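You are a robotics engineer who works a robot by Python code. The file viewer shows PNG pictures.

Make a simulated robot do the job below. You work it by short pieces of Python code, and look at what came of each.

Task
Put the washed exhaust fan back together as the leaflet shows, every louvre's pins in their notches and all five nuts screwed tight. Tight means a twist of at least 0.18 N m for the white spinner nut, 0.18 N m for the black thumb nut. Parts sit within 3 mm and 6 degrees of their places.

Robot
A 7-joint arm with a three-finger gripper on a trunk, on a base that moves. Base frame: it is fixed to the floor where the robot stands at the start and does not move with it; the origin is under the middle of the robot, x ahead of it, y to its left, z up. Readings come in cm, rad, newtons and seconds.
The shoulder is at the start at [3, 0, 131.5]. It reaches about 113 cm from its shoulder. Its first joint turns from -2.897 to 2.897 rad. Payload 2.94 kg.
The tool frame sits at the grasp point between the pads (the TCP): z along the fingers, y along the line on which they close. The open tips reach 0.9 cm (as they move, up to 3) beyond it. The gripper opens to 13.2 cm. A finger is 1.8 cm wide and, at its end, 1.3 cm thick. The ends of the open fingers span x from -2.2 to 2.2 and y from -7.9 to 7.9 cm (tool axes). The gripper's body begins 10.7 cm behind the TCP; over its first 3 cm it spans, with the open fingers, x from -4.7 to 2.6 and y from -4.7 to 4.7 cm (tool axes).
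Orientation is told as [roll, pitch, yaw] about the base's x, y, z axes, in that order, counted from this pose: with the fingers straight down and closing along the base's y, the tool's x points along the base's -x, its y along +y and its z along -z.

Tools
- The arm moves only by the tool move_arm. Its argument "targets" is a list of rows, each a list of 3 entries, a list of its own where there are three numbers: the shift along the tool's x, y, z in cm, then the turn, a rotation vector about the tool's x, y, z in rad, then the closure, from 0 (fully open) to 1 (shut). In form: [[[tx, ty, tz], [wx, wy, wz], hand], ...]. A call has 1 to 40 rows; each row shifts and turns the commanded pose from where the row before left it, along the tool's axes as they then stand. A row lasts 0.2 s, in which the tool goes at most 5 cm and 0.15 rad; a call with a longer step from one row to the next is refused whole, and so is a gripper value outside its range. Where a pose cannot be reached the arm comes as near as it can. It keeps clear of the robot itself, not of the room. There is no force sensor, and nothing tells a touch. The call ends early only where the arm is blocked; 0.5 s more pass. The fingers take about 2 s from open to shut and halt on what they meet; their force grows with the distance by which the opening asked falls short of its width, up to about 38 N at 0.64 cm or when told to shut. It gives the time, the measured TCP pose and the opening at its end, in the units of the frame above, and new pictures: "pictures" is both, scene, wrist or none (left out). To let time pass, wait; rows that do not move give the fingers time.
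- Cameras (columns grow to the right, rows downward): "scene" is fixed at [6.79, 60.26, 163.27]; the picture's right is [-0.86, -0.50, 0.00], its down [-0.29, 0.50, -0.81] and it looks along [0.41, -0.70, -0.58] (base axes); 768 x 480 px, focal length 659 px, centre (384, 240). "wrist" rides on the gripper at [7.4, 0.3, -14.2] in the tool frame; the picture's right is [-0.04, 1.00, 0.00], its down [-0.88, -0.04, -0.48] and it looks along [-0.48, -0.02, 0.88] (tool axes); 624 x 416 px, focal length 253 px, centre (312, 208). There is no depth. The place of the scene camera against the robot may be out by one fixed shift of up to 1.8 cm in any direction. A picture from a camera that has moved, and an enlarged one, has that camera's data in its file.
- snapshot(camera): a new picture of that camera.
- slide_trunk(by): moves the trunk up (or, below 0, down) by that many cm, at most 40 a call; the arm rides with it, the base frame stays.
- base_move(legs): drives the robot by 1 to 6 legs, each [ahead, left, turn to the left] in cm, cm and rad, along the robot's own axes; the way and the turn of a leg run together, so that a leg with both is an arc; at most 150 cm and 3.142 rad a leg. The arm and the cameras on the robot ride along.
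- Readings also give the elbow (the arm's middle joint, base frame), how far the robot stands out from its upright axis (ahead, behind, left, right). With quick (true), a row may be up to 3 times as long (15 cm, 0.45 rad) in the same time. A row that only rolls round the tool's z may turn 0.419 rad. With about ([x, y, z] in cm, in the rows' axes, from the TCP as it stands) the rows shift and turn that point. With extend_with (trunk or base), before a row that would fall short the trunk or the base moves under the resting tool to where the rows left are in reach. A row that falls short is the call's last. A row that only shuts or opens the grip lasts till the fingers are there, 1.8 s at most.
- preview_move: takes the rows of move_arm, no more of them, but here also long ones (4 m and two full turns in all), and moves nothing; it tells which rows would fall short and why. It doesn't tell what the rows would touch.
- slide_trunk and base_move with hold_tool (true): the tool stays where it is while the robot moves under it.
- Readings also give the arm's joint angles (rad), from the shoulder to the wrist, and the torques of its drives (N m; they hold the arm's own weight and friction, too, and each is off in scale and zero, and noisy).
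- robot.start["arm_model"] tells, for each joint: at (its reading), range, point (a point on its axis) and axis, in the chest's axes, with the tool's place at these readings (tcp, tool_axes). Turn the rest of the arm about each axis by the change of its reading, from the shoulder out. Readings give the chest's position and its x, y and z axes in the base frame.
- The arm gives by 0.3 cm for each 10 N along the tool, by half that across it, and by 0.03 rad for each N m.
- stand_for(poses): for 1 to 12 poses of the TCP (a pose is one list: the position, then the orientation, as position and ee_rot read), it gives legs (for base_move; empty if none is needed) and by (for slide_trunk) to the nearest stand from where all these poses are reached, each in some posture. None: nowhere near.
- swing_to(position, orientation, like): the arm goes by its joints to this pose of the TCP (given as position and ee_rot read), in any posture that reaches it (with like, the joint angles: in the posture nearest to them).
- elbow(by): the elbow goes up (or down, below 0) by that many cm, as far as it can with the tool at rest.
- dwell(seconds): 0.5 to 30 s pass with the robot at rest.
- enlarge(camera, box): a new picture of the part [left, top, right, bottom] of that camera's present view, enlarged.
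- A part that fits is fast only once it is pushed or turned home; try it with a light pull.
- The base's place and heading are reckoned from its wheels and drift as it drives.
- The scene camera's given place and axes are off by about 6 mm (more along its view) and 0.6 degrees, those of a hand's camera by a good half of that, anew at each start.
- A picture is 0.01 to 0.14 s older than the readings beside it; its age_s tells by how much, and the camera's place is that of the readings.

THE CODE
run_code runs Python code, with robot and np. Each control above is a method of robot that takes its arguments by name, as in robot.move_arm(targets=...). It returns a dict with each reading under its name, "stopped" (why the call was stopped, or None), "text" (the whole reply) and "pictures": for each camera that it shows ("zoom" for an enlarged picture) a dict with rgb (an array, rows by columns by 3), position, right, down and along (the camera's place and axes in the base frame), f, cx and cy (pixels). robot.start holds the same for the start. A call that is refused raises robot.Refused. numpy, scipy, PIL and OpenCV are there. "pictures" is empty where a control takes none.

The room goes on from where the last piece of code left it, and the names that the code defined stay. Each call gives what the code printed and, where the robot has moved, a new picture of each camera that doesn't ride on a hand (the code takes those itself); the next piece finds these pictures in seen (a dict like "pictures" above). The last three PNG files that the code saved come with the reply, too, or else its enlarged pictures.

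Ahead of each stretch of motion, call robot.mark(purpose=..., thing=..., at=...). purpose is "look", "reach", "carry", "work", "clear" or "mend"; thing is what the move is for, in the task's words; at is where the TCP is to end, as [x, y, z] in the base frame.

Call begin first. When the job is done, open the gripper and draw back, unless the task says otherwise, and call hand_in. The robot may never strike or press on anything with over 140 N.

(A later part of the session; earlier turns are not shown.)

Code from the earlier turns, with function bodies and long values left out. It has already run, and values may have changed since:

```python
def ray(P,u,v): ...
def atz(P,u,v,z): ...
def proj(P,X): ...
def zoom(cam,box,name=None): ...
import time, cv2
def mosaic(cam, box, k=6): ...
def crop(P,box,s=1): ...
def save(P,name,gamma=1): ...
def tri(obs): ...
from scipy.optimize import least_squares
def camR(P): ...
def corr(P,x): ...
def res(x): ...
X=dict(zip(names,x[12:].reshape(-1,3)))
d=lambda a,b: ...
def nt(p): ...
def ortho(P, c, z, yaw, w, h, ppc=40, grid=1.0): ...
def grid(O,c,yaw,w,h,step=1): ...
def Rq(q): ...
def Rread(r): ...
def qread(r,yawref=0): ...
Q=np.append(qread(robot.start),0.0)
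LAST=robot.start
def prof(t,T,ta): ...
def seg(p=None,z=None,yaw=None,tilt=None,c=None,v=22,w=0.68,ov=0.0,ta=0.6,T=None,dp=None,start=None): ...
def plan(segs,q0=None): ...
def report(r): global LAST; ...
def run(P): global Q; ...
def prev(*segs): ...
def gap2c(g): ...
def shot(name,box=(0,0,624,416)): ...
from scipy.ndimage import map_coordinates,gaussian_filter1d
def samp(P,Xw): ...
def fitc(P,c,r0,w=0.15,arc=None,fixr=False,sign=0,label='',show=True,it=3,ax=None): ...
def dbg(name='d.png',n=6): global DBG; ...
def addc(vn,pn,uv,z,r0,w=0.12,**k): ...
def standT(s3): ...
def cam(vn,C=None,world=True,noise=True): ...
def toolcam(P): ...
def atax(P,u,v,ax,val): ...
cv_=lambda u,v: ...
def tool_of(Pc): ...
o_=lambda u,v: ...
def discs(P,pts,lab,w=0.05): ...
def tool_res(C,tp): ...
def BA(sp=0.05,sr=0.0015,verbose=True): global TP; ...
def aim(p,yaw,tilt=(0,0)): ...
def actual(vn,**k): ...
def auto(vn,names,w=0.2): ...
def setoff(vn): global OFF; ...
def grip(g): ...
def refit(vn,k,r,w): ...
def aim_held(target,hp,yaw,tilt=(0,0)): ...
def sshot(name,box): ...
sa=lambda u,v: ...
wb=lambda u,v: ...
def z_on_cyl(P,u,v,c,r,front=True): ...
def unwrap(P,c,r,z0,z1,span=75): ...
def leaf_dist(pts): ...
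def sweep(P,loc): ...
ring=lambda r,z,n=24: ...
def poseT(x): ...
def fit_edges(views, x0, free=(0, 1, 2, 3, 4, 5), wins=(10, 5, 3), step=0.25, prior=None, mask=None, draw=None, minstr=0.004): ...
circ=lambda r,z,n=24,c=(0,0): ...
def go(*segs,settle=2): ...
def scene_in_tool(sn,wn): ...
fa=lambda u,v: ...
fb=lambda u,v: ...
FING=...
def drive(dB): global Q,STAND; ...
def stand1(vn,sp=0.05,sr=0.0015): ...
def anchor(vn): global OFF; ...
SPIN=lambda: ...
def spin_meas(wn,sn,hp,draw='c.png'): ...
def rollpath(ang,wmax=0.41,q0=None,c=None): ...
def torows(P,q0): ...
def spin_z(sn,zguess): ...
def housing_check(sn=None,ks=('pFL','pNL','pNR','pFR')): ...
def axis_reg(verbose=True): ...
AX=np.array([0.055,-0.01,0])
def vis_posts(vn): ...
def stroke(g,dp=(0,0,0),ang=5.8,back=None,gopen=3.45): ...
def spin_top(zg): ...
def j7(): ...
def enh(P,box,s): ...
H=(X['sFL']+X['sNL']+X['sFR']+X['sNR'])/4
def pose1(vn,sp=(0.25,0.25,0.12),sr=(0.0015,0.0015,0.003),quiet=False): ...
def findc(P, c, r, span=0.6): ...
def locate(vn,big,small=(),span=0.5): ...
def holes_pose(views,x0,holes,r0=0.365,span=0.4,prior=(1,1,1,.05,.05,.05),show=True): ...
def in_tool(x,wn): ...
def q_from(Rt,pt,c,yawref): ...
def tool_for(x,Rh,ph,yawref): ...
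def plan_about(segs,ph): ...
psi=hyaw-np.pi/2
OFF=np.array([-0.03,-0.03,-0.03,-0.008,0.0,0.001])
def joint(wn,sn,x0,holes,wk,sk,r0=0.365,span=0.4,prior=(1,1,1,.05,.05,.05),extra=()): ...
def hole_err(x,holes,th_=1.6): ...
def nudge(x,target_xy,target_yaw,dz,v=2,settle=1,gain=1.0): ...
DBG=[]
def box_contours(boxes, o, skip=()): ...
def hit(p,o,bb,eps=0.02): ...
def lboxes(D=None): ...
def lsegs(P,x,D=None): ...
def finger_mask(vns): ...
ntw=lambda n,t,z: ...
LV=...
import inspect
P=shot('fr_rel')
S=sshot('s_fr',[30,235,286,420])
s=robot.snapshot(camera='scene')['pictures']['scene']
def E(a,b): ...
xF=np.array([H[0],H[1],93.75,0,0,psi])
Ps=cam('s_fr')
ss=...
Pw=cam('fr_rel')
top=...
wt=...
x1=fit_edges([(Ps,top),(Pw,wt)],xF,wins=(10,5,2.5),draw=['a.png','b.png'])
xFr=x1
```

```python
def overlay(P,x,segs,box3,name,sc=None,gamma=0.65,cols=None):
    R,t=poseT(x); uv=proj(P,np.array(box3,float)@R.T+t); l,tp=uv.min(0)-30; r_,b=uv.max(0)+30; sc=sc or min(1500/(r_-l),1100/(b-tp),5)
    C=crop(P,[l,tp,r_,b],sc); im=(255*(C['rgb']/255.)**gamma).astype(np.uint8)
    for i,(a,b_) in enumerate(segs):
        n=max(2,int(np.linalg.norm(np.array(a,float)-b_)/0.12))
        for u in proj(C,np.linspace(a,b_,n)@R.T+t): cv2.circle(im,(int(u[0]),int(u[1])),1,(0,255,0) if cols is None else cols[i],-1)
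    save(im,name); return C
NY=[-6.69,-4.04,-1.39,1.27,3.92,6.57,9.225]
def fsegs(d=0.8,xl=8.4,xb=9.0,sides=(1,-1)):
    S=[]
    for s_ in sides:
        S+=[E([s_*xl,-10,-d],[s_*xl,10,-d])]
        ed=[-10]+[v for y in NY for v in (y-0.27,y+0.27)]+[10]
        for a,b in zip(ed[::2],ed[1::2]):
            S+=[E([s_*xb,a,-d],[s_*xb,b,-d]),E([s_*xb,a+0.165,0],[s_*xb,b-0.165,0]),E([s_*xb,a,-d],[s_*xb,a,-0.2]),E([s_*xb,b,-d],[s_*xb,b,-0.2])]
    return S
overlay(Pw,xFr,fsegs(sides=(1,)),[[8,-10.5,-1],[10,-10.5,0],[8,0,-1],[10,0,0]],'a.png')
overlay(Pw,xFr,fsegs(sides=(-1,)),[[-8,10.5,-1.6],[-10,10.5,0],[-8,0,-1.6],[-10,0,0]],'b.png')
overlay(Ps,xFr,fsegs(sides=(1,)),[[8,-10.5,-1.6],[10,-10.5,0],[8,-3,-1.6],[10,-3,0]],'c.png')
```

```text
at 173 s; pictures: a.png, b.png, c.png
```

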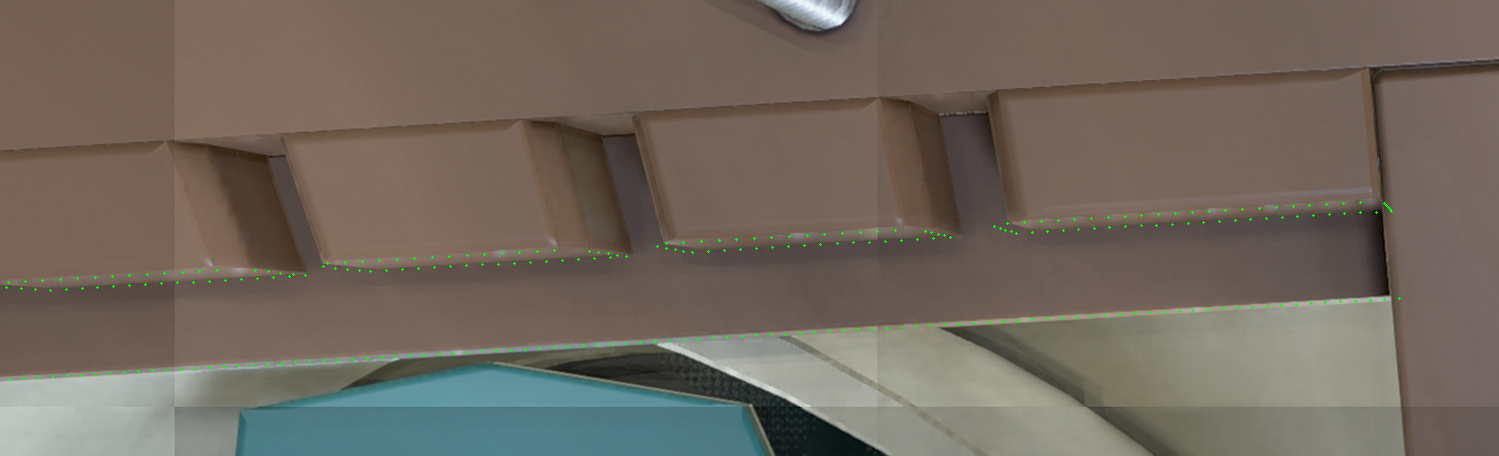

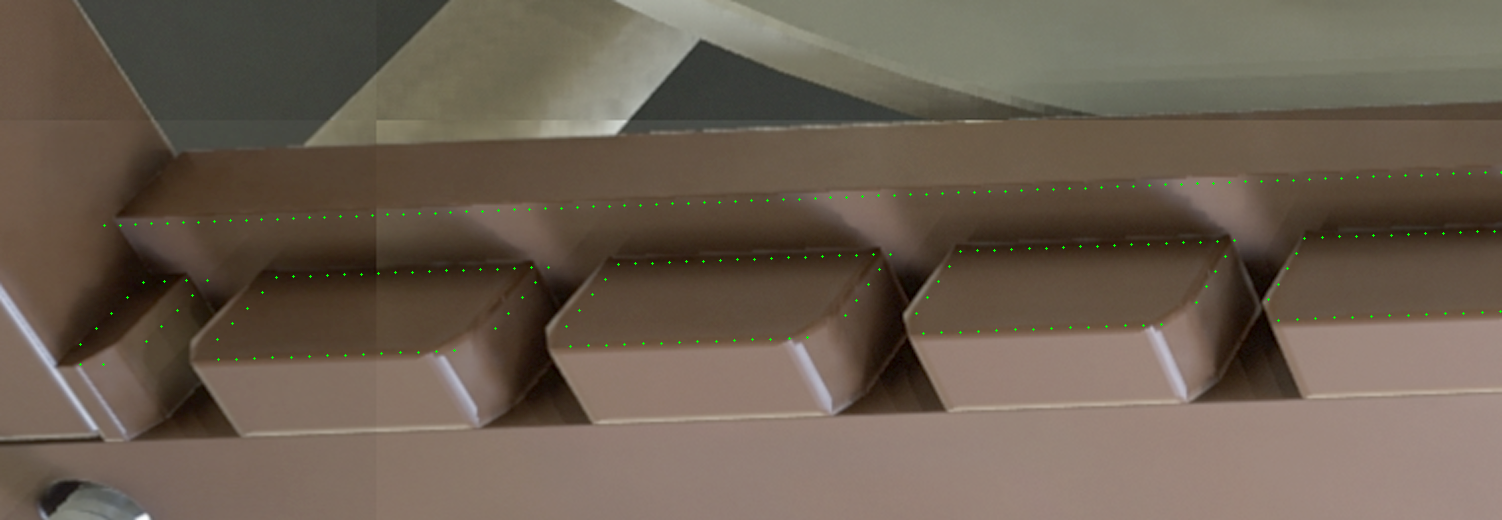

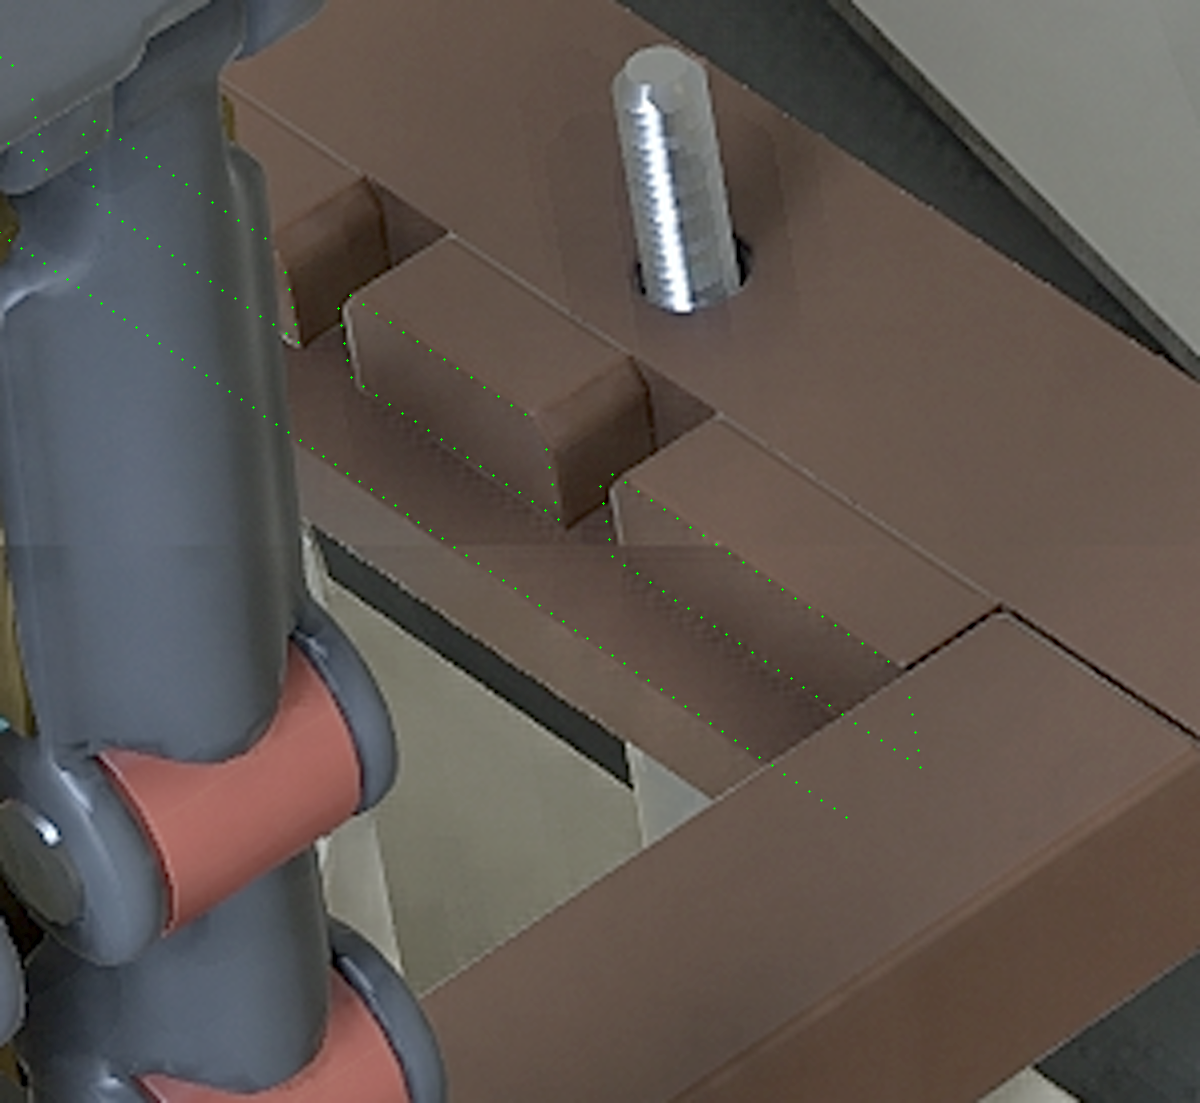

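```python
def edge_off(P,x,a,b,ax,w=0.2,n=9,ret=False):
    R,t=poseT(x); s_=np.arange(-w,w+1e-6,0.004); pts=np.linspace(a,b,n)[:,None]+s_[None,:,None]*np.array(ax,float)
    I=np.log(samp(P,pts@R.T+t)+25).mean(0); G=np.linalg.norm(gaussian_filter1d(I,3,axis=0,order=1,mode='nearest'),axis=1)
    if ret: return s_,I,G
    return s_[G.argmax()],G.max()
from PIL import ImageDraw
# ortho strips on the plane x=-9 (left side, vertical faces) and on the top plane
def planeimg(P,x,o,u,v,ur,vr,ppc=70):
    R,t=poseT(x); uu,vv=np.meshgrid(np.arange(ur[0],ur[1],1/ppc)+.5/ppc,np.arange(vr[0],vr[1],1/ppc)+.5/ppc)
    Xo=np.array(o,float)+uu[...,None]*np.array(u,float)+vv[...,None]*np.array(v,float); uv=proj(P,Xo@R.T+t).astype(np.float32)-0.5
    return cv2.remap(P['rgb'],uv[...,0],uv[...,1],cv2.INTER_CUBIC)
NY=[-6.76+2.6857*k for k in range(7)]
ims=[]
for P,o,v,vr in [(Pw,[-9,0,0],[0,0,-1],(-0.2,1.0)),(Pw,[-9.4,0,0],[1,0,0],(-0.7,0.7)),(Pw,[9.4,0,0],[1,0,0],(-0.7,0.7)),(Pw,[9.4,0,-0.8],[1,0,0],(-0.7,0.7)),(Ps,[-9.4,0,0],[1,0,0],(-0.7,0.7)),(Ps,[9.4,0,0],[1,0,0],(-0.7,0.7)),(Ps,[9,0,0],[0,0,-1],(-0.2,1.0))]:
    im=planeimg(P,xFr,o,[0,1,0],v,(-10.5,10.5),vr,72); im=(255*(im/255.)**0.6).astype(np.uint8).copy()
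    for y in NY:
        for d in (-0.27,0.27,-0.435,0.435):
            u=int((y+d+10.5)*72); cv2.line(im,(u,0),(u,10),(0,255,0) if abs(d)<0.3 else (255,255,0),1); cv2.line(im,(u,im.shape[0]-10),(u,im.shape[0]),(0,255,0) if abs(d)<0.3 else (255,255,0),1)
    ims+=[im,np.zeros((6,im.shape[1],3),np.uint8)]
save(np.vstack(ims),'a.png')
```

```text
at 173 s; pictures: a.png
```

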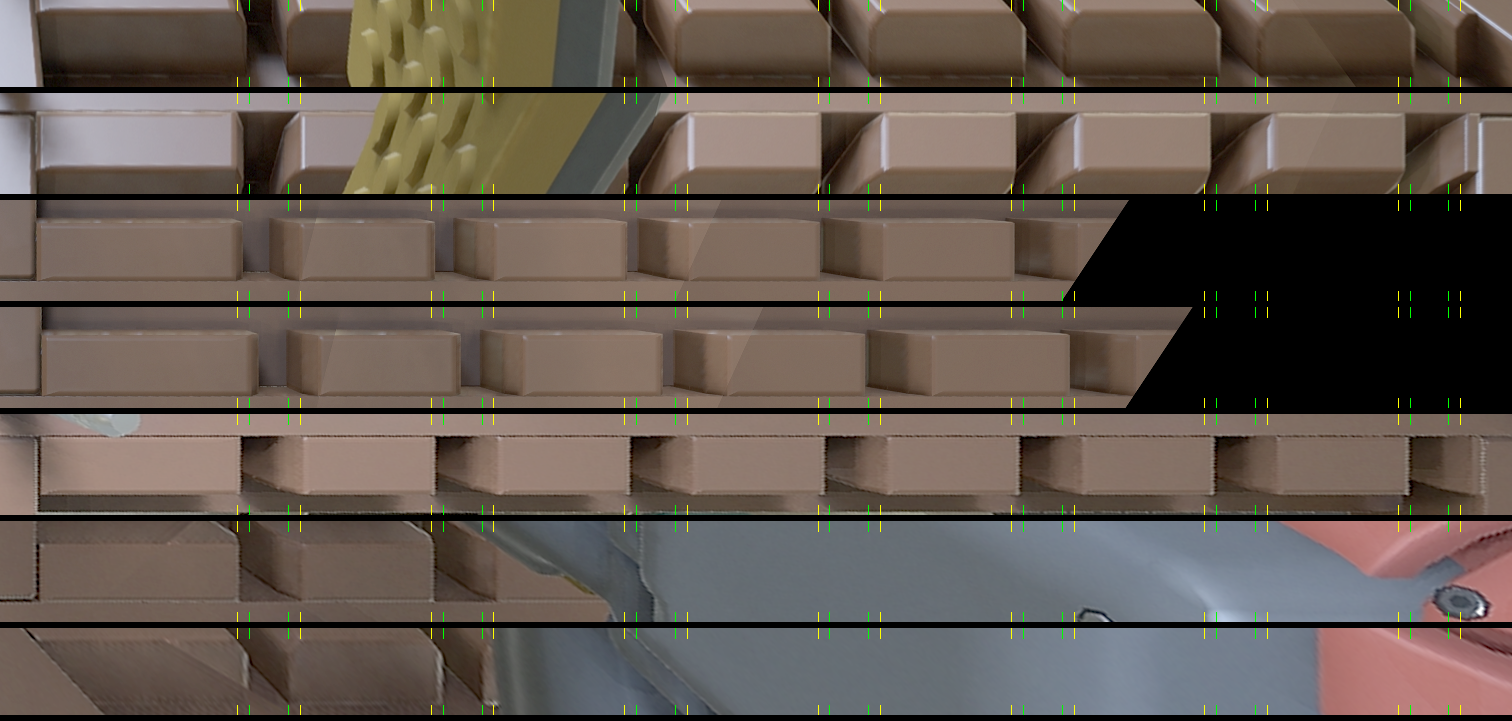

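```python
NY=[-6.8+2.7*k for k in range(7)]
from scipy.interpolate import BSpline
print(FING); print(LV); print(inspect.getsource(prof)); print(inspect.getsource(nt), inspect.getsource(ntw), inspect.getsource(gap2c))
def sstep(u): u=np.clip(u,0,1); return u*u*(3-2*u)
def ramp(u,e=0.25):
    return prof(np.clip(u,0,1),1.0,e)
def path(ctrl,yaw=None,c=None,tilt=None,v=23.5,fy=(0.12,0.92),fc=(0.15,0.5),ta=0.8,q0=None):
    q=(Q if q0 is None else q0).copy(); C=np.vstack([q[:3]]+[np.array(p,float) for p in ctrl]); k=min(3,len(C)-1)
    kn=np.r_[[0]*k,np.linspace(0,1,len(C)-k+1),[1]*k]; S=BSpline(kn,C,k)(np.linspace(0,1,800)); s=np.r_[0,np.cumsum(np.linalg.norm(np.diff(S,axis=0),axis=1))]; L=s[-1]
    ta=min(ta,max(L/v,0.3)); T=L/v+ta; N=max(2,int(np.ceil(T/0.2)))
    while True:
        u=np.arange(1,N+1)/N; f=prof(u*T,T,ta); P=np.repeat(q[None],N,0)
        for i in range(3): P[:,i]=np.interp(f*L,s,S[:,i])
        g=ramp((u-fy[0])/(fy[1]-fy[0]),0.15)
        if yaw is not None: P[:,5]=q[5]+(yaw-q[5])*g
        if tilt is not None: P[:,3:5]=q[3:5]+(np.array(tilt)-q[3:5])*g[:,None]
        if c is not None: P[:,6]=q[6]+(c-q[6])*np.clip((u-fc[0])/(fc[1]-fc[0]),0,1)
        rows=torows(P,q)
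        if max(np.linalg.norm(r[0]) for r in rows)<4.98 and max(np.linalg.norm(r[1]) for r in rows)<0.149: return P
        N+=1
def dense(P,k=5):
    A=np.vstack([Q,P]); u=np.arange(0,len(A)-1+1e-6,1/k); return np.stack([np.interp(u,np.arange(len(A)),A[:,i]) for i in range(7)],1)
TIPS=np.array([[x,y,z] for x in(-2.2,0,2.2) for y in(-2.2,0,2.2) for z in(2.95,0)])
def clear(P,loc=None,show=True):
    D=dense(P); D[:,:6]+=OFF; pts=sweep(D,np.vstack([FING]+([loc] if loc is not None else [])))
    ld=leaf_dist(pts).min(); pts=sweep(D,np.vstack([TIPS]+([loc] if loc is not None else []))); sd={}
    for k in('sFL','sNL','sFR','sNR'):
        d=pts-X[k]; sd[k]=float(np.hypot(np.maximum(np.linalg.norm(d[...,:2],axis=-1)-0.3,0),np.maximum(d[...,2],0)).min().round(2))
    print(len(P),'rows; leaflet',round(ld,2),'studs',sd)
    if show: print(np.array([[*nt(p[:3])[:2],p[2],np.degrees(p[5])] for p in P[::2]]).round(1).tolist())
def pv(P):
    k=int(np.ceil(len(P)/40)); print(robot.preview_move(targets=torows(P[::-1][::k][::-1],Q))['text'])
OFFT=np.array([0,-0.19,0.16,-0.001,-0.003,-0.002]); OFFH=np.array([0.1,0.1,-0.08,-0.004,0,0.001])
x7=LV['L7']; print(x7)
```

```text
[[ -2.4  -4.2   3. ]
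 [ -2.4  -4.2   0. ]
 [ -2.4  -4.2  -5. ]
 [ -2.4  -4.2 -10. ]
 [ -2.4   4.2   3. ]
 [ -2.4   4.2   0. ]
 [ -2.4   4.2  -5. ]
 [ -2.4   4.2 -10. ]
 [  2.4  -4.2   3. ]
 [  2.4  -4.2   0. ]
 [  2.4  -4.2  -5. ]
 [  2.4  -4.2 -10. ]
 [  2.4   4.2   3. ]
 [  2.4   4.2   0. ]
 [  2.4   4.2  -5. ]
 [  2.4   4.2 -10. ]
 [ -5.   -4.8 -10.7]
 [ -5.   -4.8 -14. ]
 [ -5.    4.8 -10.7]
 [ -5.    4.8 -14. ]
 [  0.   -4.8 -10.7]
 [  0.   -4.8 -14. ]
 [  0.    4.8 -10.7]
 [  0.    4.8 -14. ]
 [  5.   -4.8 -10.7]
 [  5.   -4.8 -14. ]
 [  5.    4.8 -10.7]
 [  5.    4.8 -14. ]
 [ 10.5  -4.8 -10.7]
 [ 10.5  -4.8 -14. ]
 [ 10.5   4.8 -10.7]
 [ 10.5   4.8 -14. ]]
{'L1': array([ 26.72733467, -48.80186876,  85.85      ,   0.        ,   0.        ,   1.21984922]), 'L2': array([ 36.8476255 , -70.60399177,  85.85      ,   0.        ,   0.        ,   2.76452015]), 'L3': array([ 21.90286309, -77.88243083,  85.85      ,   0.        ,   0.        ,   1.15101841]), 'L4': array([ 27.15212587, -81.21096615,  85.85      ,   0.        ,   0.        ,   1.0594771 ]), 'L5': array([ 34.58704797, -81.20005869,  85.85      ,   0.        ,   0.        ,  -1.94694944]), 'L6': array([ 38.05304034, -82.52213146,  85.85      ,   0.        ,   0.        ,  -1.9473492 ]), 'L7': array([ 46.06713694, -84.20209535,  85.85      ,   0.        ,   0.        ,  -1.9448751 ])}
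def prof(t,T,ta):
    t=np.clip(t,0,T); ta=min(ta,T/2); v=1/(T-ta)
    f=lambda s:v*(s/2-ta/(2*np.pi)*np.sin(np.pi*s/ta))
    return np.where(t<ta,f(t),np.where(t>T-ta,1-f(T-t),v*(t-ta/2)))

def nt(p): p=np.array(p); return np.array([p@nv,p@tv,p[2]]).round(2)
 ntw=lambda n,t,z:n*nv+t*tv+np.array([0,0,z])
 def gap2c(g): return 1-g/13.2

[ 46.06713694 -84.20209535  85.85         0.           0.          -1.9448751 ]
at 173 s; pictures: none, as the robot has not moved
```

```python
def lgrasp(x,flip,xo=0.0,ztcp=92.5,ref=None):
    R,t=poseT(x); yaw=x[5]+(np.pi if flip else 0)
    if ref is not None: yaw=ref+(yaw-ref+np.pi)%(2*np.pi)-np.pi
    p=R@[xo,0,0]+t; p[2]=ztcp; p=p-Rq([0,0,0,0,0,yaw])@np.array([0,AX[1],0]); return p,yaw
p,yw=lgrasp(x7,True,-1.0,92.5,Q[5]); print(nt(p),np.degrees(yw))
pe=p-OFFT[:3]; q=Q[:3]
P=path([q+[0,0,4],q+[0,0,7.5],ntw(55,22,101.5),ntw(55,-15,99.5),pe+ntw(-5,14,4.5),pe+[0,0,4],pe],yaw=yw-OFFT[5],tilt=-OFFT[3:5],c=gap2c(1.7),fc=(0.25,0.6))
clear(P); pv(P)
```

```text
[ 73.18 -61.1   92.5 ] 68.56686508256095
27 rows; leaflet 3.88 studs {'sFL': 20.76, 'sNL': 8.11, 'sFR': 15.42, 'sNR': 4.57}
[[53.0, 36.9, 95.6, 79.7], [53.1, 36.4, 100.2, 79.7], [54.1, 28.0, 102.0, 79.5], [54.6, 18.6, 101.4, 78.4], [55.0, 9.3, 100.8, 77.2], [55.4, -0.0, 100.3, 76.0], [56.4, -9.4, 99.7, 74.8], [58.1, -18.6, 99.1, 73.6], [60.7, -27.6, 98.4, 72.4], [63.8, -36.4, 97.8, 71.2], [67.2, -45.1, 97.2, 70.0], [70.5, -53.8, 96.5, 68.9], [72.9, -60.4, 93.9, 68.7], [73.1, -60.9, 92.3, 68.7]]
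every row is in reach
at 173 s; pictures: scene
```

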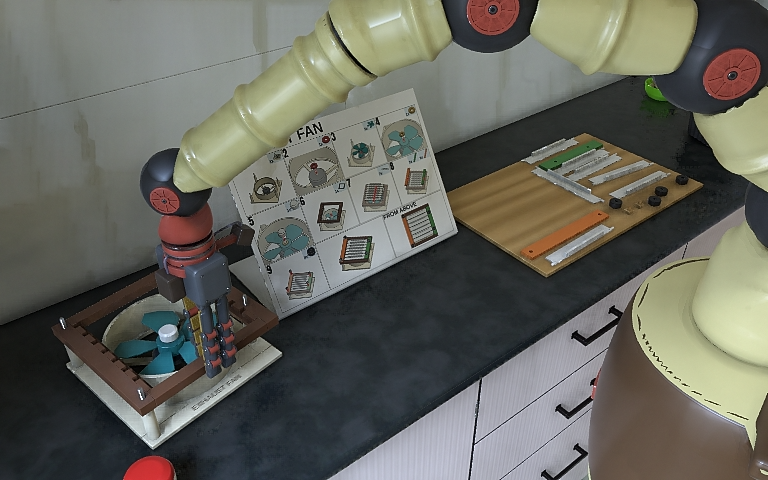

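```python
def runs(P,settle=2): return run(np.vstack([P]+[P[-1:]]*settle))
robot.mark(purpose='reach',thing='louvre',at=[float(p[0]),float(p[1]),89.3])
runs(P)
W=shot('l7h'); save(crop(W,[0,0,3744,2496],0.4),'a.png',0.8)
DBG.clear(); locate('l7h',['gr1','gr2'],[],0.5); dbg()
```

```text
t 179.8 pos [ 46.38 -82.73  92.72] err [-0.04  0.35  0.38] [-0.0012 -0.0008 -0.0037] gap 1.67 stop None
   J [0.927, 1.108, 0.215, 0.691, 0.0, 1.122, -2.129] tau [1.12, -41.89, -26.83, -14.91, -0.02, 0.29, -0.04] chest [-5.24, -16.91, 122.58]
l7h noise [ 0.1327 -0.1942 -0.0734 -0.0003 -0.0001 -0.0004] res {'gr1': 0.1, 'gr2': 0.0}
off [ 0.0491  0.0623  0.4118  0.0019 -0.0014 -0.0015]
at 180 s; pictures: scene, a.png, d.png
```

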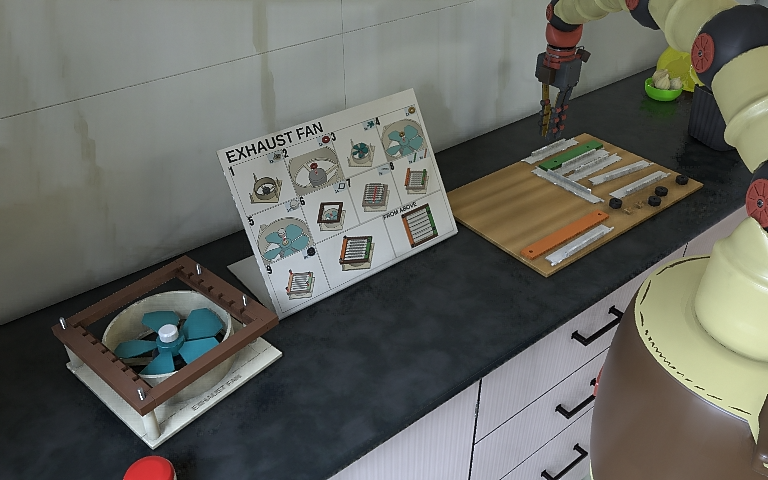

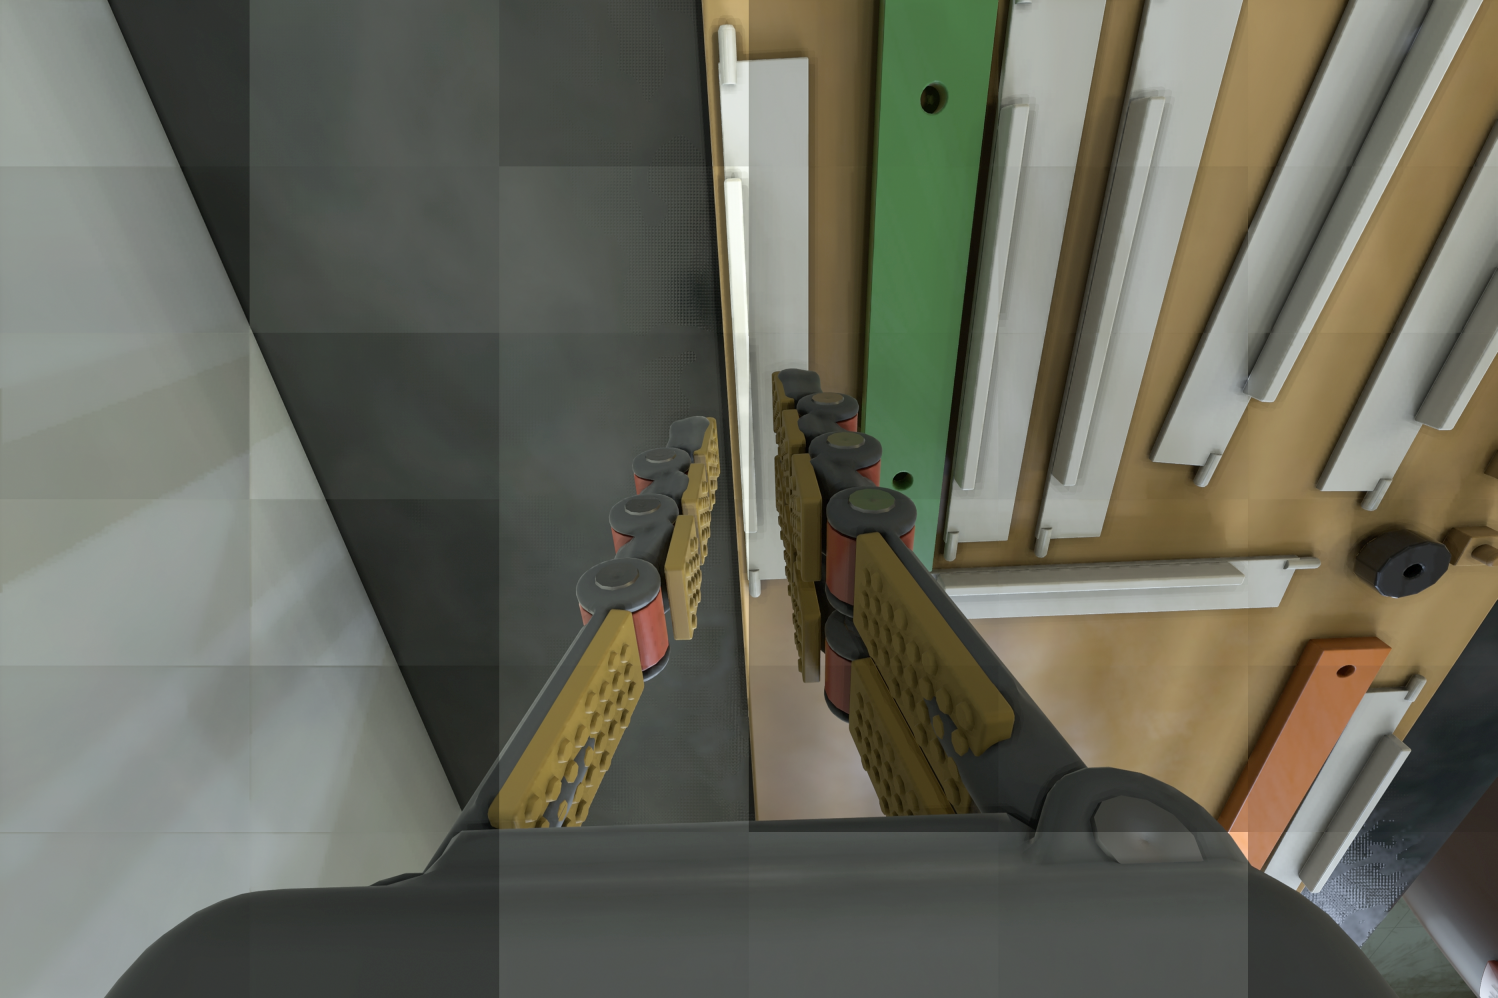

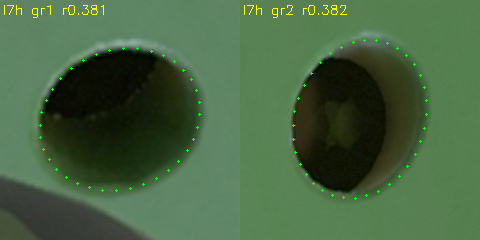

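```python
locate('l7h',['gr1','gr2','nutD','or1'],[],0.3); Pw=cam('l7h'); St=sshot('s_l7h',[440,120,696,280]); Ps=cam('s_l7h')
def bsegs(D=None):
    S=[]
    for lo,hi in lboxes(D):
        B=np.array([lo,hi],float)
        for a in range(3):
            b,c=[i for i in range(3) if i!=a]
            for sb in(0,1):
                for sc in(0,1):
                    p=np.zeros((2,3)); p[:,a]=B[:,a]; p[:,b]=B[sb,b]; p[:,c]=B[sc,c]; S.append((p[0],p[1]))
    return S
for k in ['L7','L6','L5']:
    LV[k]=fit_edges([(Pw,lsegs(Pw,LV[k])),(Ps,lsegs(Ps,LV[k]))],LV[k],free=(0,1,5),wins=(10,5,3),mask=finger_mask(['l7h','s_l7h']))
overlay(Pw,LV['L7'],bsegs(),[[10,0.5,0],[10,-2.5,0],[5,0.5,1.3],[5,-2.5,0]],'a.png',gamma=1.3)
overlay(Pw,LV['L5'],bsegs(),[[-10,0.5,0],[-10,-2.5,0],[-4,0.5,1.3],[-4,-2.5,0]],'b.png',gamma=1.0)
overlay(Pw,LV['L6'],bsegs(),[[7,1.5,0],[7,-6.5,0],[3,1.5,1.3],[3,-6.5,0]],'c.png',gamma=1.0)
```

```text
l7h noise [ 0.119  -0.188  -0.0773 -0.0006 -0.0006 -0.0008] res {'gr1': 0.2, 'gr2': 0.1, 'nutD': 0.2, 'or1': 0.0}
off [ 0.0458  0.0626  0.4074  0.0016 -0.0019 -0.0019]
fit [ 46.075 -84.173  85.85 ] [0. 0.] -111.63 med 0.24 n 228
fit [ 38.045 -82.527  85.85 ] [0. 0.] -111.56 med 1.26 n 292
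fit [ 34.636 -81.068  85.85 ] [0. 0.] -111.52 med 0.64 n 293
at 180 s; pictures: a.png, b.png, c.png
```

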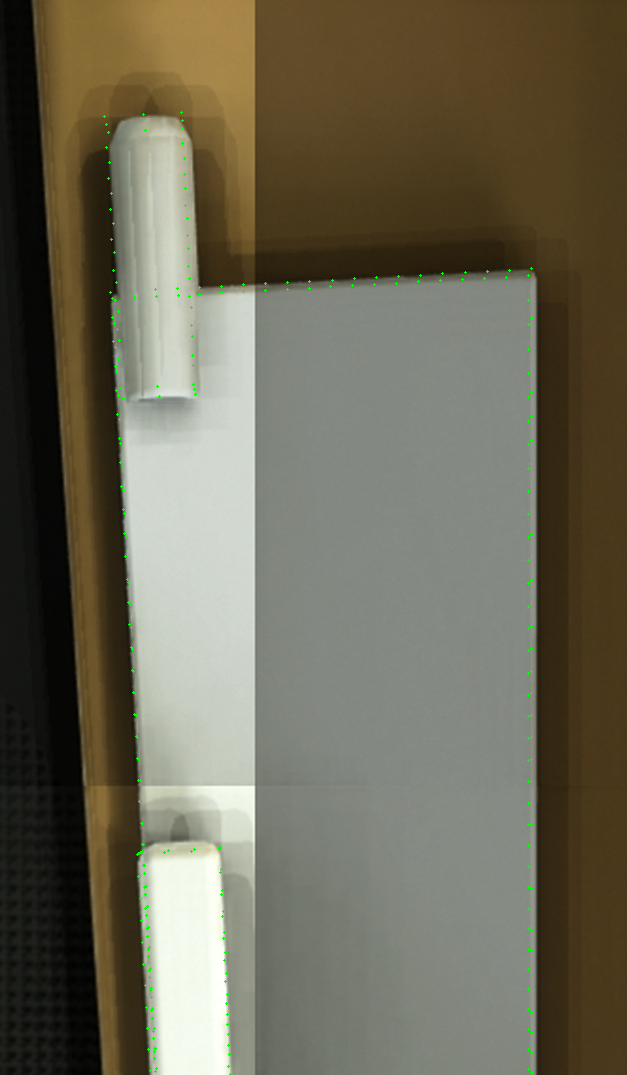

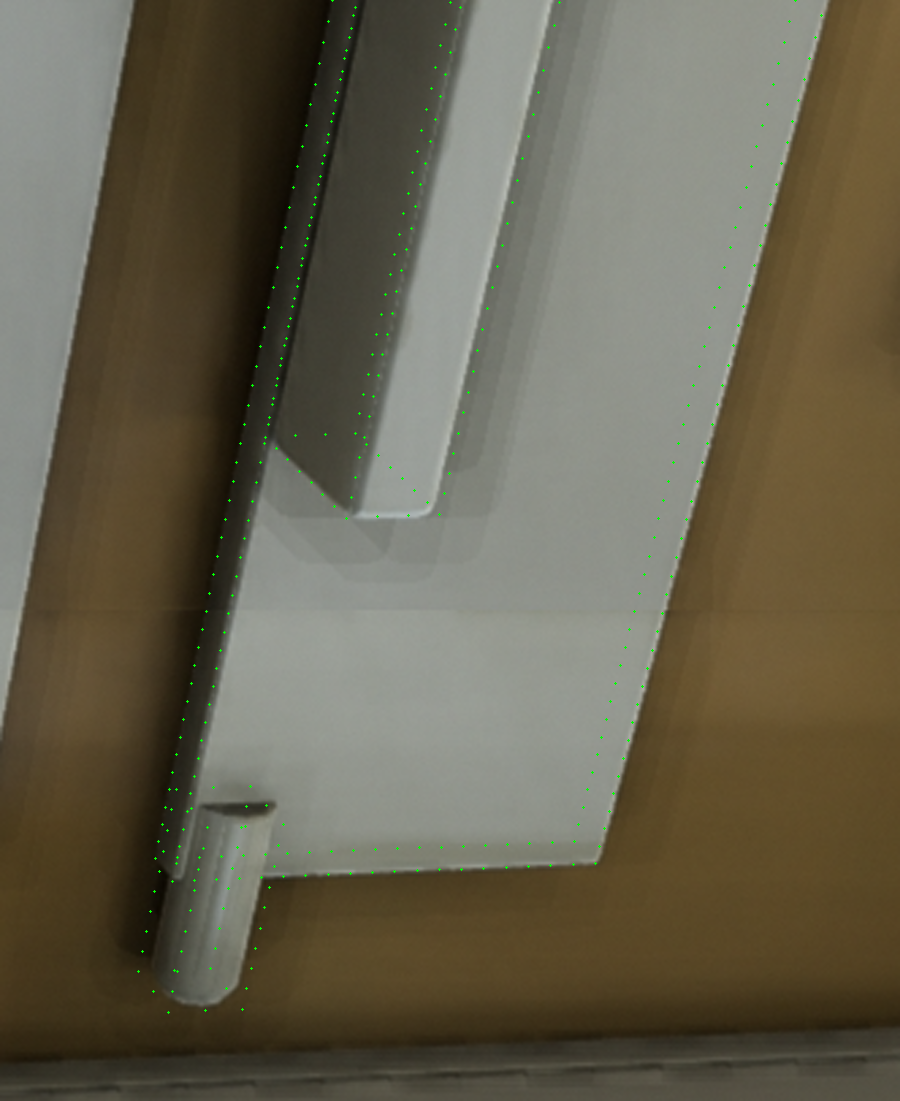

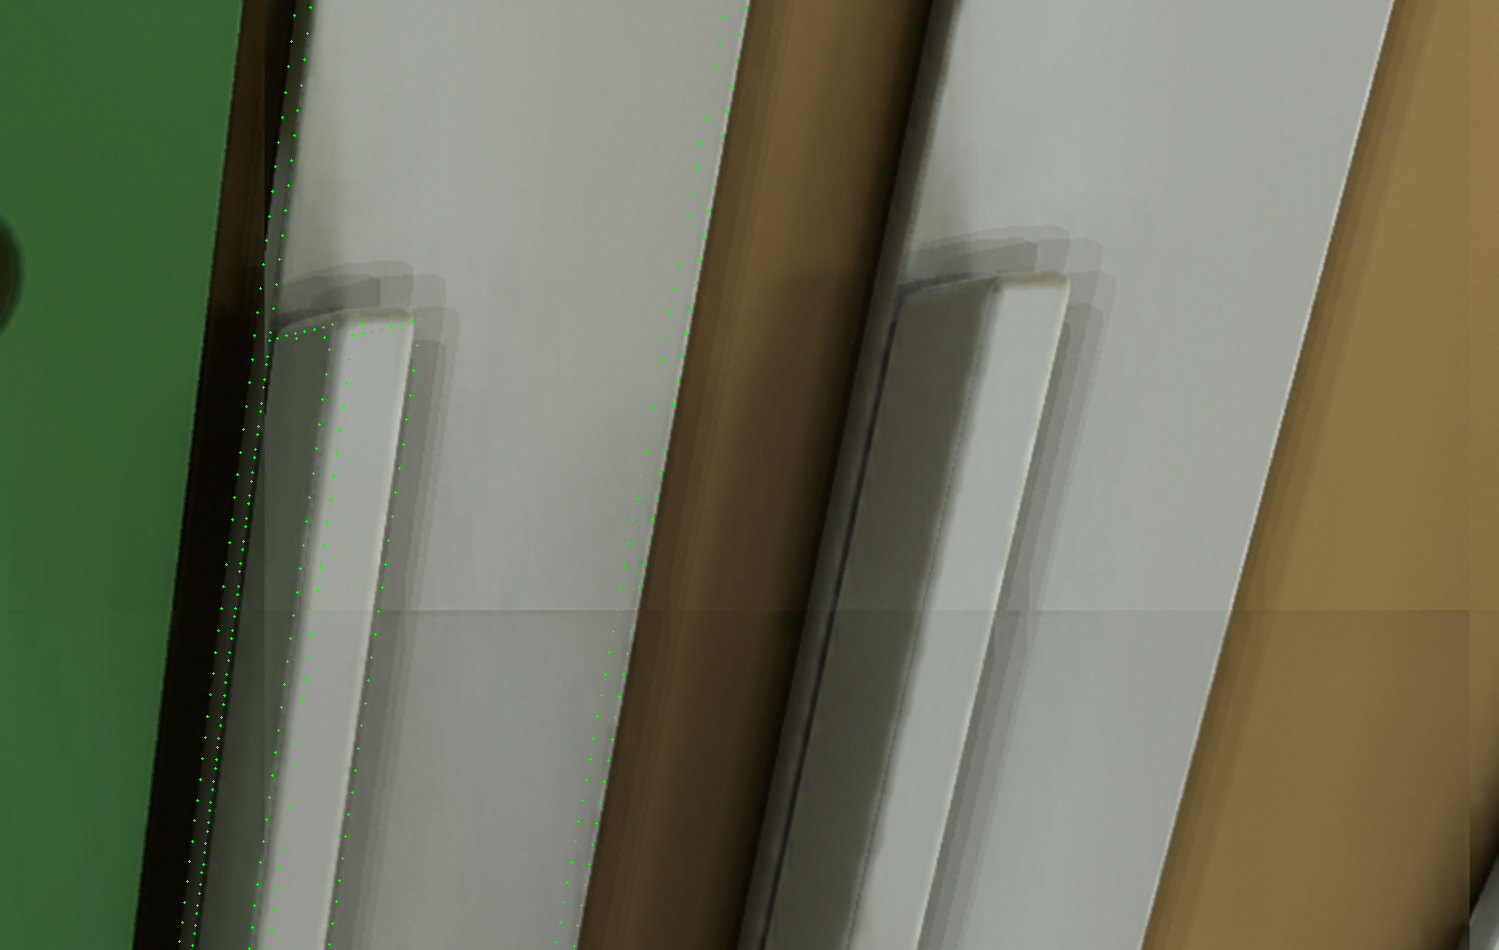

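```python
def meas(P,pts,tg,x,w,ok=None):
    R,t=poseT(x); uv=proj(P,pts@R.T+t); tt=proj(P,(pts+0.01*tg)@R.T+t)-uv; tt/=np.linalg.norm(tt,axis=1)[:,None]; nn=tt[:,::-1]*[1,-1]
    Hh,Ww=P['rgb'].shape[:2]; good=(uv[:,0]>w+6)&(uv[:,0]<Ww-w-6)&(uv[:,1]>w+6)&(uv[:,1]<Hh-w-6)
    s_=np.arange(-w-2,w+2.01,0.25); I=0
    for o in (-3,-1.5,0,1.5,3):
        g=uv[:,None]+s_[None,:,None]*nn[:,None]+o*tt[:,None]-0.5
        I=I+cv2.remap(P['rgb'],g[...,0].astype(np.float32),g[...,1].astype(np.float32),cv2.INTER_LINEAR).astype(float)/5
    G=np.linalg.norm(gaussian_filter1d(np.log(I+25),3.5,axis=1,order=1,mode='nearest'),axis=2)[:,8:-8]; s2=s_[8:-8]
    i=(G*np.exp(-0.3*(s2/w)**2)).argmax(1); st_=G.max(1); good&=st_>0.004
    return uv+s2[i][:,None]*nn,nn,np.sqrt(np.clip(st_/0.03,0.1,1))*good,uv
def lpts(P,x,D):
    pts=[];tg=[]
    for a,b in lsegs(P,x,D):
        L=np.linalg.norm(b-a); n=max(2,int(L/(0.25 if abs(b[0]-a[0])>1e-6 else 0.06)))
        for s_ in (np.arange(n)+.5)/n*0.9+0.05: pts.append(a+s_*(b-a)); tg.append((b-a)/L)
    pts=np.array(pts);tg=np.array(tg); Jd=np.zeros((len(pts),3,7)); eq=lambda a,b:np.abs(a-b)<1e-7
    rib=(pts[:,2]>D[3]+1e-6)|((np.abs(pts[:,0])<=D[4]+1e-6)&eq(pts[:,1],-D[5]))
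    Jd[:,0,0]=np.sign(pts[:,0])*eq(np.abs(pts[:,0]),D[0]); Jd[:,1,1]=eq(pts[:,1],D[1]); Jd[:,1,2]=eq(pts[:,1],D[2])&~rib; Jd[:,2,3]=eq(pts[:,2],D[3])
    Jd[:,0,4]=np.sign(pts[:,0])*eq(np.abs(pts[:,0]),D[4]); Jd[:,1,5]=np.sign(pts[:,1])*eq(np.abs(pts[:,1]),D[5])*rib; Jd[:,2,6]=eq(pts[:,2],D[6])
    return pts,tg,Jd
vns=['l7h','s_l7h']; fm=finger_mask(vns); D=np.array([8.85,-2.25,0.25,0.25,6.0,0.24,1.23]); ks=['L7','L6','L5','L4','L2','L3']; xs={k:LV[k].copy() for k in ks}
for w in (9,6,4,3):
    M=[]
    for ki,k in enumerate(ks):
        for vi,vn in enumerate(vns):
            P_=cam(vn); pts,tg,Jd=lpts(P_,xs[k],D); q,nn,wt,uv=meas(P_,pts,tg,xs[k],w if vi==0 else w/2); R,t=poseT(xs[k]); wt=wt*fm(vi,pts@R.T+t,uv); ok=wt>0
            M.append((ki,P_,pts[ok],Jd[ok],q[ok],nn[ok],wt[ok]))
    def f(y):
        r=[y[:7]/0.05,[(y[2]+D[2]-0.25)/0.002]]
        for ki,P_,pts,Jd,q,nn,wt in M:
            x=xs[ks[ki]].copy(); x[[0,1,5]]+=y[7+3*ki:10+3*ki]; R,t=poseT(x); r.append(((proj(P_,(pts+Jd@y[:7])@R.T+t)-q)*nn).sum(1)*wt)
        return np.concatenate(r)
    s=least_squares(f,np.zeros(7+3*len(ks)),loss='cauchy',f_scale=max(0.7,w/6)); D=D+s.x[:7]
    for ki,k in enumerate(ks): xs[k][[0,1,5]]+=s.x[7+3*ki:10+3*ki]
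    print(w,D.round(3),np.median(np.abs(s.fun)).round(2))
for k in ks: print(k,(xs[k]-LV[k]).round(3))
overlay(Pw,xs['L7'],bsegs(D),[[10,0.5,0],[10,-2.5,0],[5,0.5,1.3],[5,-2.5,0]],'a.png',gamma=1.3)
overlay(Pw,xs['L7'],bsegs(D),[[-10,0.5,0],[-10,-2.5,0],[-4,0.5,1.3],[-4,-2.5,0]],'b.png',gamma=1.3)
overlay(Pw,xs['L5'],bsegs(D),[[-10,0.5,0],[-10,-2.5,0],[-4,0.5,1.3],[-4,-2.5,0]],'c.png',gamma=1.0)
```

```text
9 [ 8.908 -2.276  0.242  0.265  5.983  0.233  1.244] 0.34
6 [ 8.915 -2.277  0.246  0.259  5.984  0.227  1.248] 0.28
4 [ 8.914 -2.276  0.246  0.259  5.986  0.224  1.252] 0.24
3 [ 8.914 -2.276  0.246  0.26   5.986  0.224  1.253] 0.25
L7 [ 0.027  0.06   0.     0.     0.    -0.   ]
L6 [0.016 0.024 0.    0.    0.    0.   ]
L5 [-0.019 -0.07   0.     0.     0.     0.   ]
L4 [-0.048 -0.057  0.     0.     0.     0.001]
L2 [-0.082  0.034  0.     0.     0.    -0.002]
L3 [ 0.018  0.069  0.     0.     0.    -0.001]
at 180 s; pictures: a.png, b.png, c.png
```

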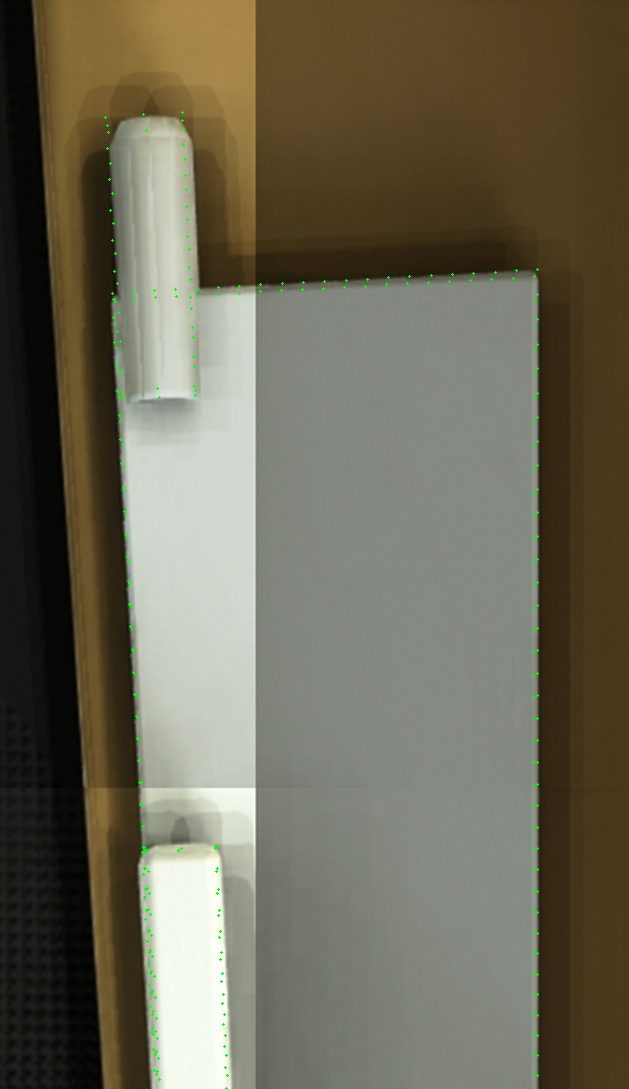

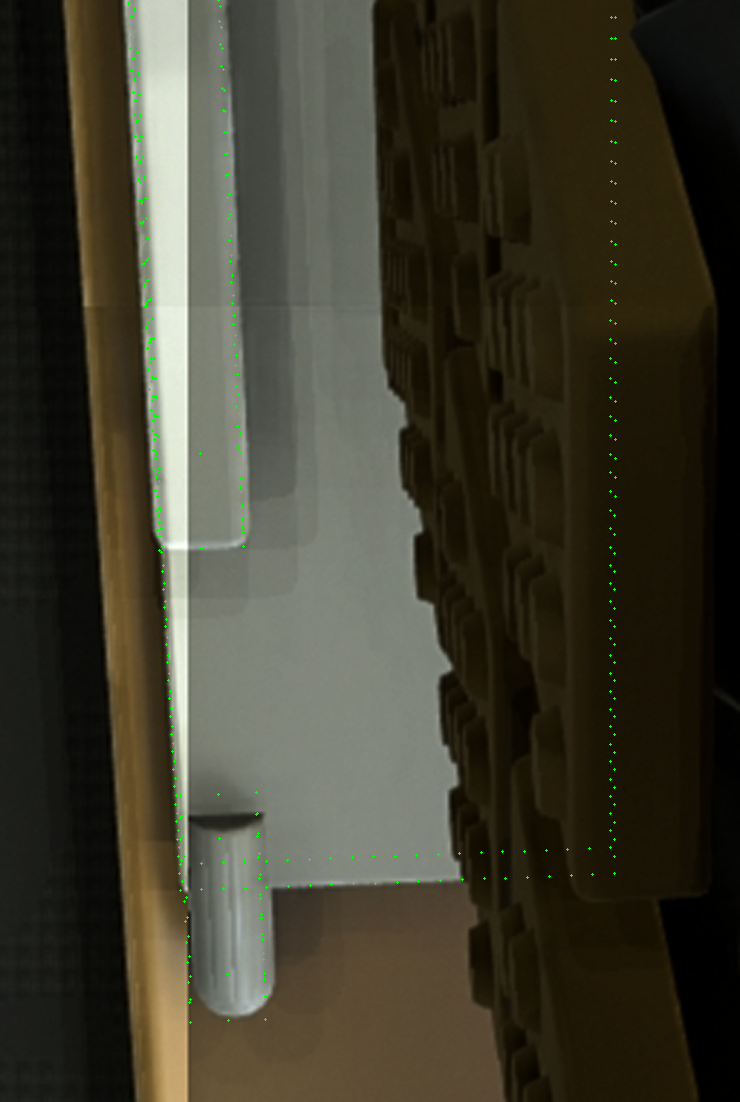

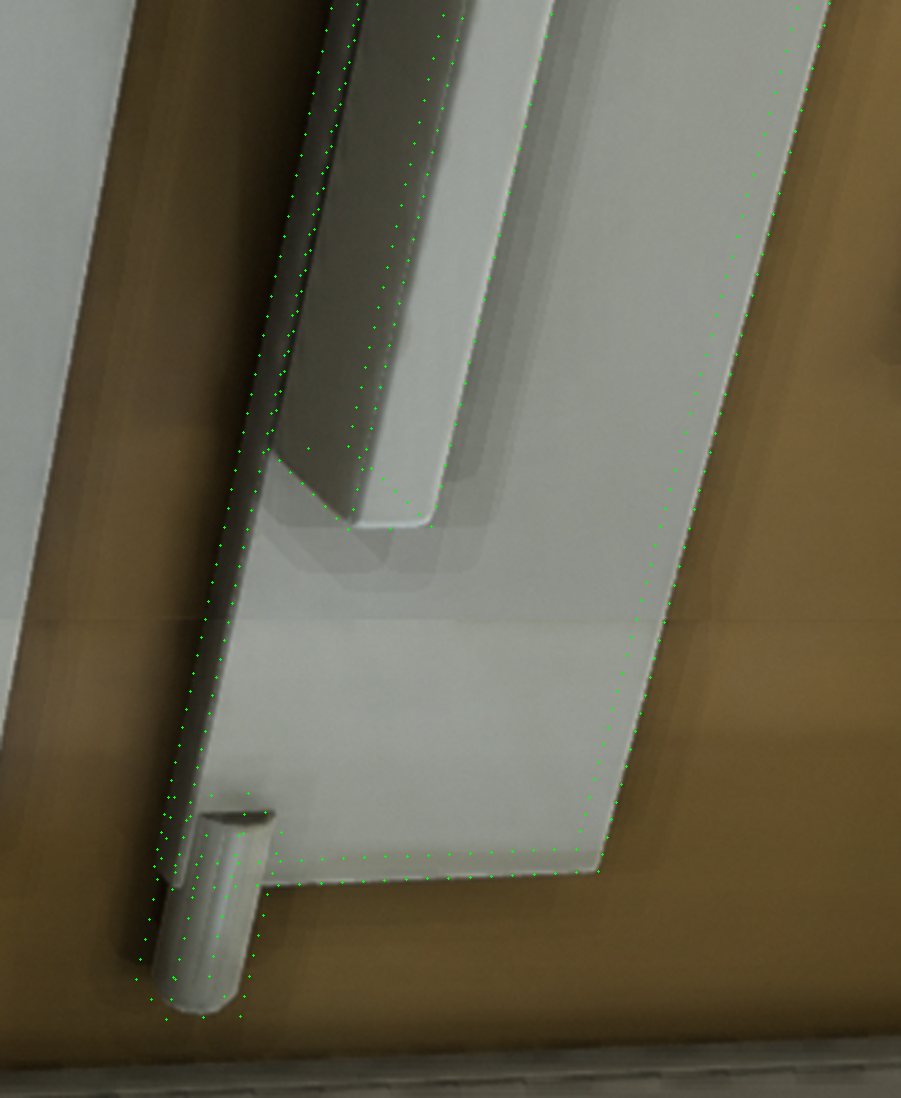

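```python
LD=[8.912,-2.263,0.26,0.26,5.99,0.235,1.25]
for k in ks:
    R,t=poseT(xs[k]); LV[k]=xs[k].copy(); LV[k][:3]=R@[0,-0.013,0]+t
setoff('l7h')
p,yw=lgrasp(LV['L7'],True,-1.0,89.22,Q[5]); a=aim(p,yw); print(a['p']-Q[:3],a['yaw']-Q[5])
e0=(qread(LAST,Q[5])-Q[:6])
go(seg(p=a['p'][:2],yaw=a['yaw'],tilt=a['tilt'],v=3),seg(z=a['p'][2],v=6,ov=0.45),settle=0)
e1=(qread(LAST,Q[5])-Q[:6]); print('change of error',(e1-e0).round(3))
if abs((e1-e0)[2])<0.15 and np.abs((e1-e0)[:2]).max()<0.3:
    run(grip(0))
W=shot('l7g'); save(crop(W,[1300,0,2500,1800],0.6),'a.png',0.9)
S=sshot('s_l7g',[500,110,620,190]); save(crop(S,[0,0,720,480],2),'b.png',0.8)
```

```text
OFF [ 0.0458  0.0626  0.4074  0.0016 -0.0019 -0.0019]
[-0.02003098 -0.15995465 -3.52735951] -0.003977826398867013
t 181.2 pos [ 46.38 -82.91  89.05] err [-0.02  0.33  0.24] [0.0014 0.0003 0.0003] gap 1.67 stop None
   J [0.929, 1.164, 0.216, 0.663, 0.0, 1.093, -2.131] tau [0.91, -43.22, -26.57, -13.8, -0.03, 0.18, -0.02] chest [-5.22, -16.95, 122.57]
change of error [ 0.02  -0.02  -0.143  0.003  0.001  0.004]
t 182.1 pos [ 46.33 -82.93  89.02] err [-0.07  0.31  0.21] [-0.0023 -0.0036  0.0003] gap 0.46 stop None
   J [0.929, 1.155, 0.225, 0.674, -0.002, 1.079, -2.129] tau [1.44, -43.17, -25.97, -13.25, -0.04, 0.03, -0.08] chest [-5.22, -16.94, 122.57]
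at 182 s; pictures: scene, a.png, b.png
```

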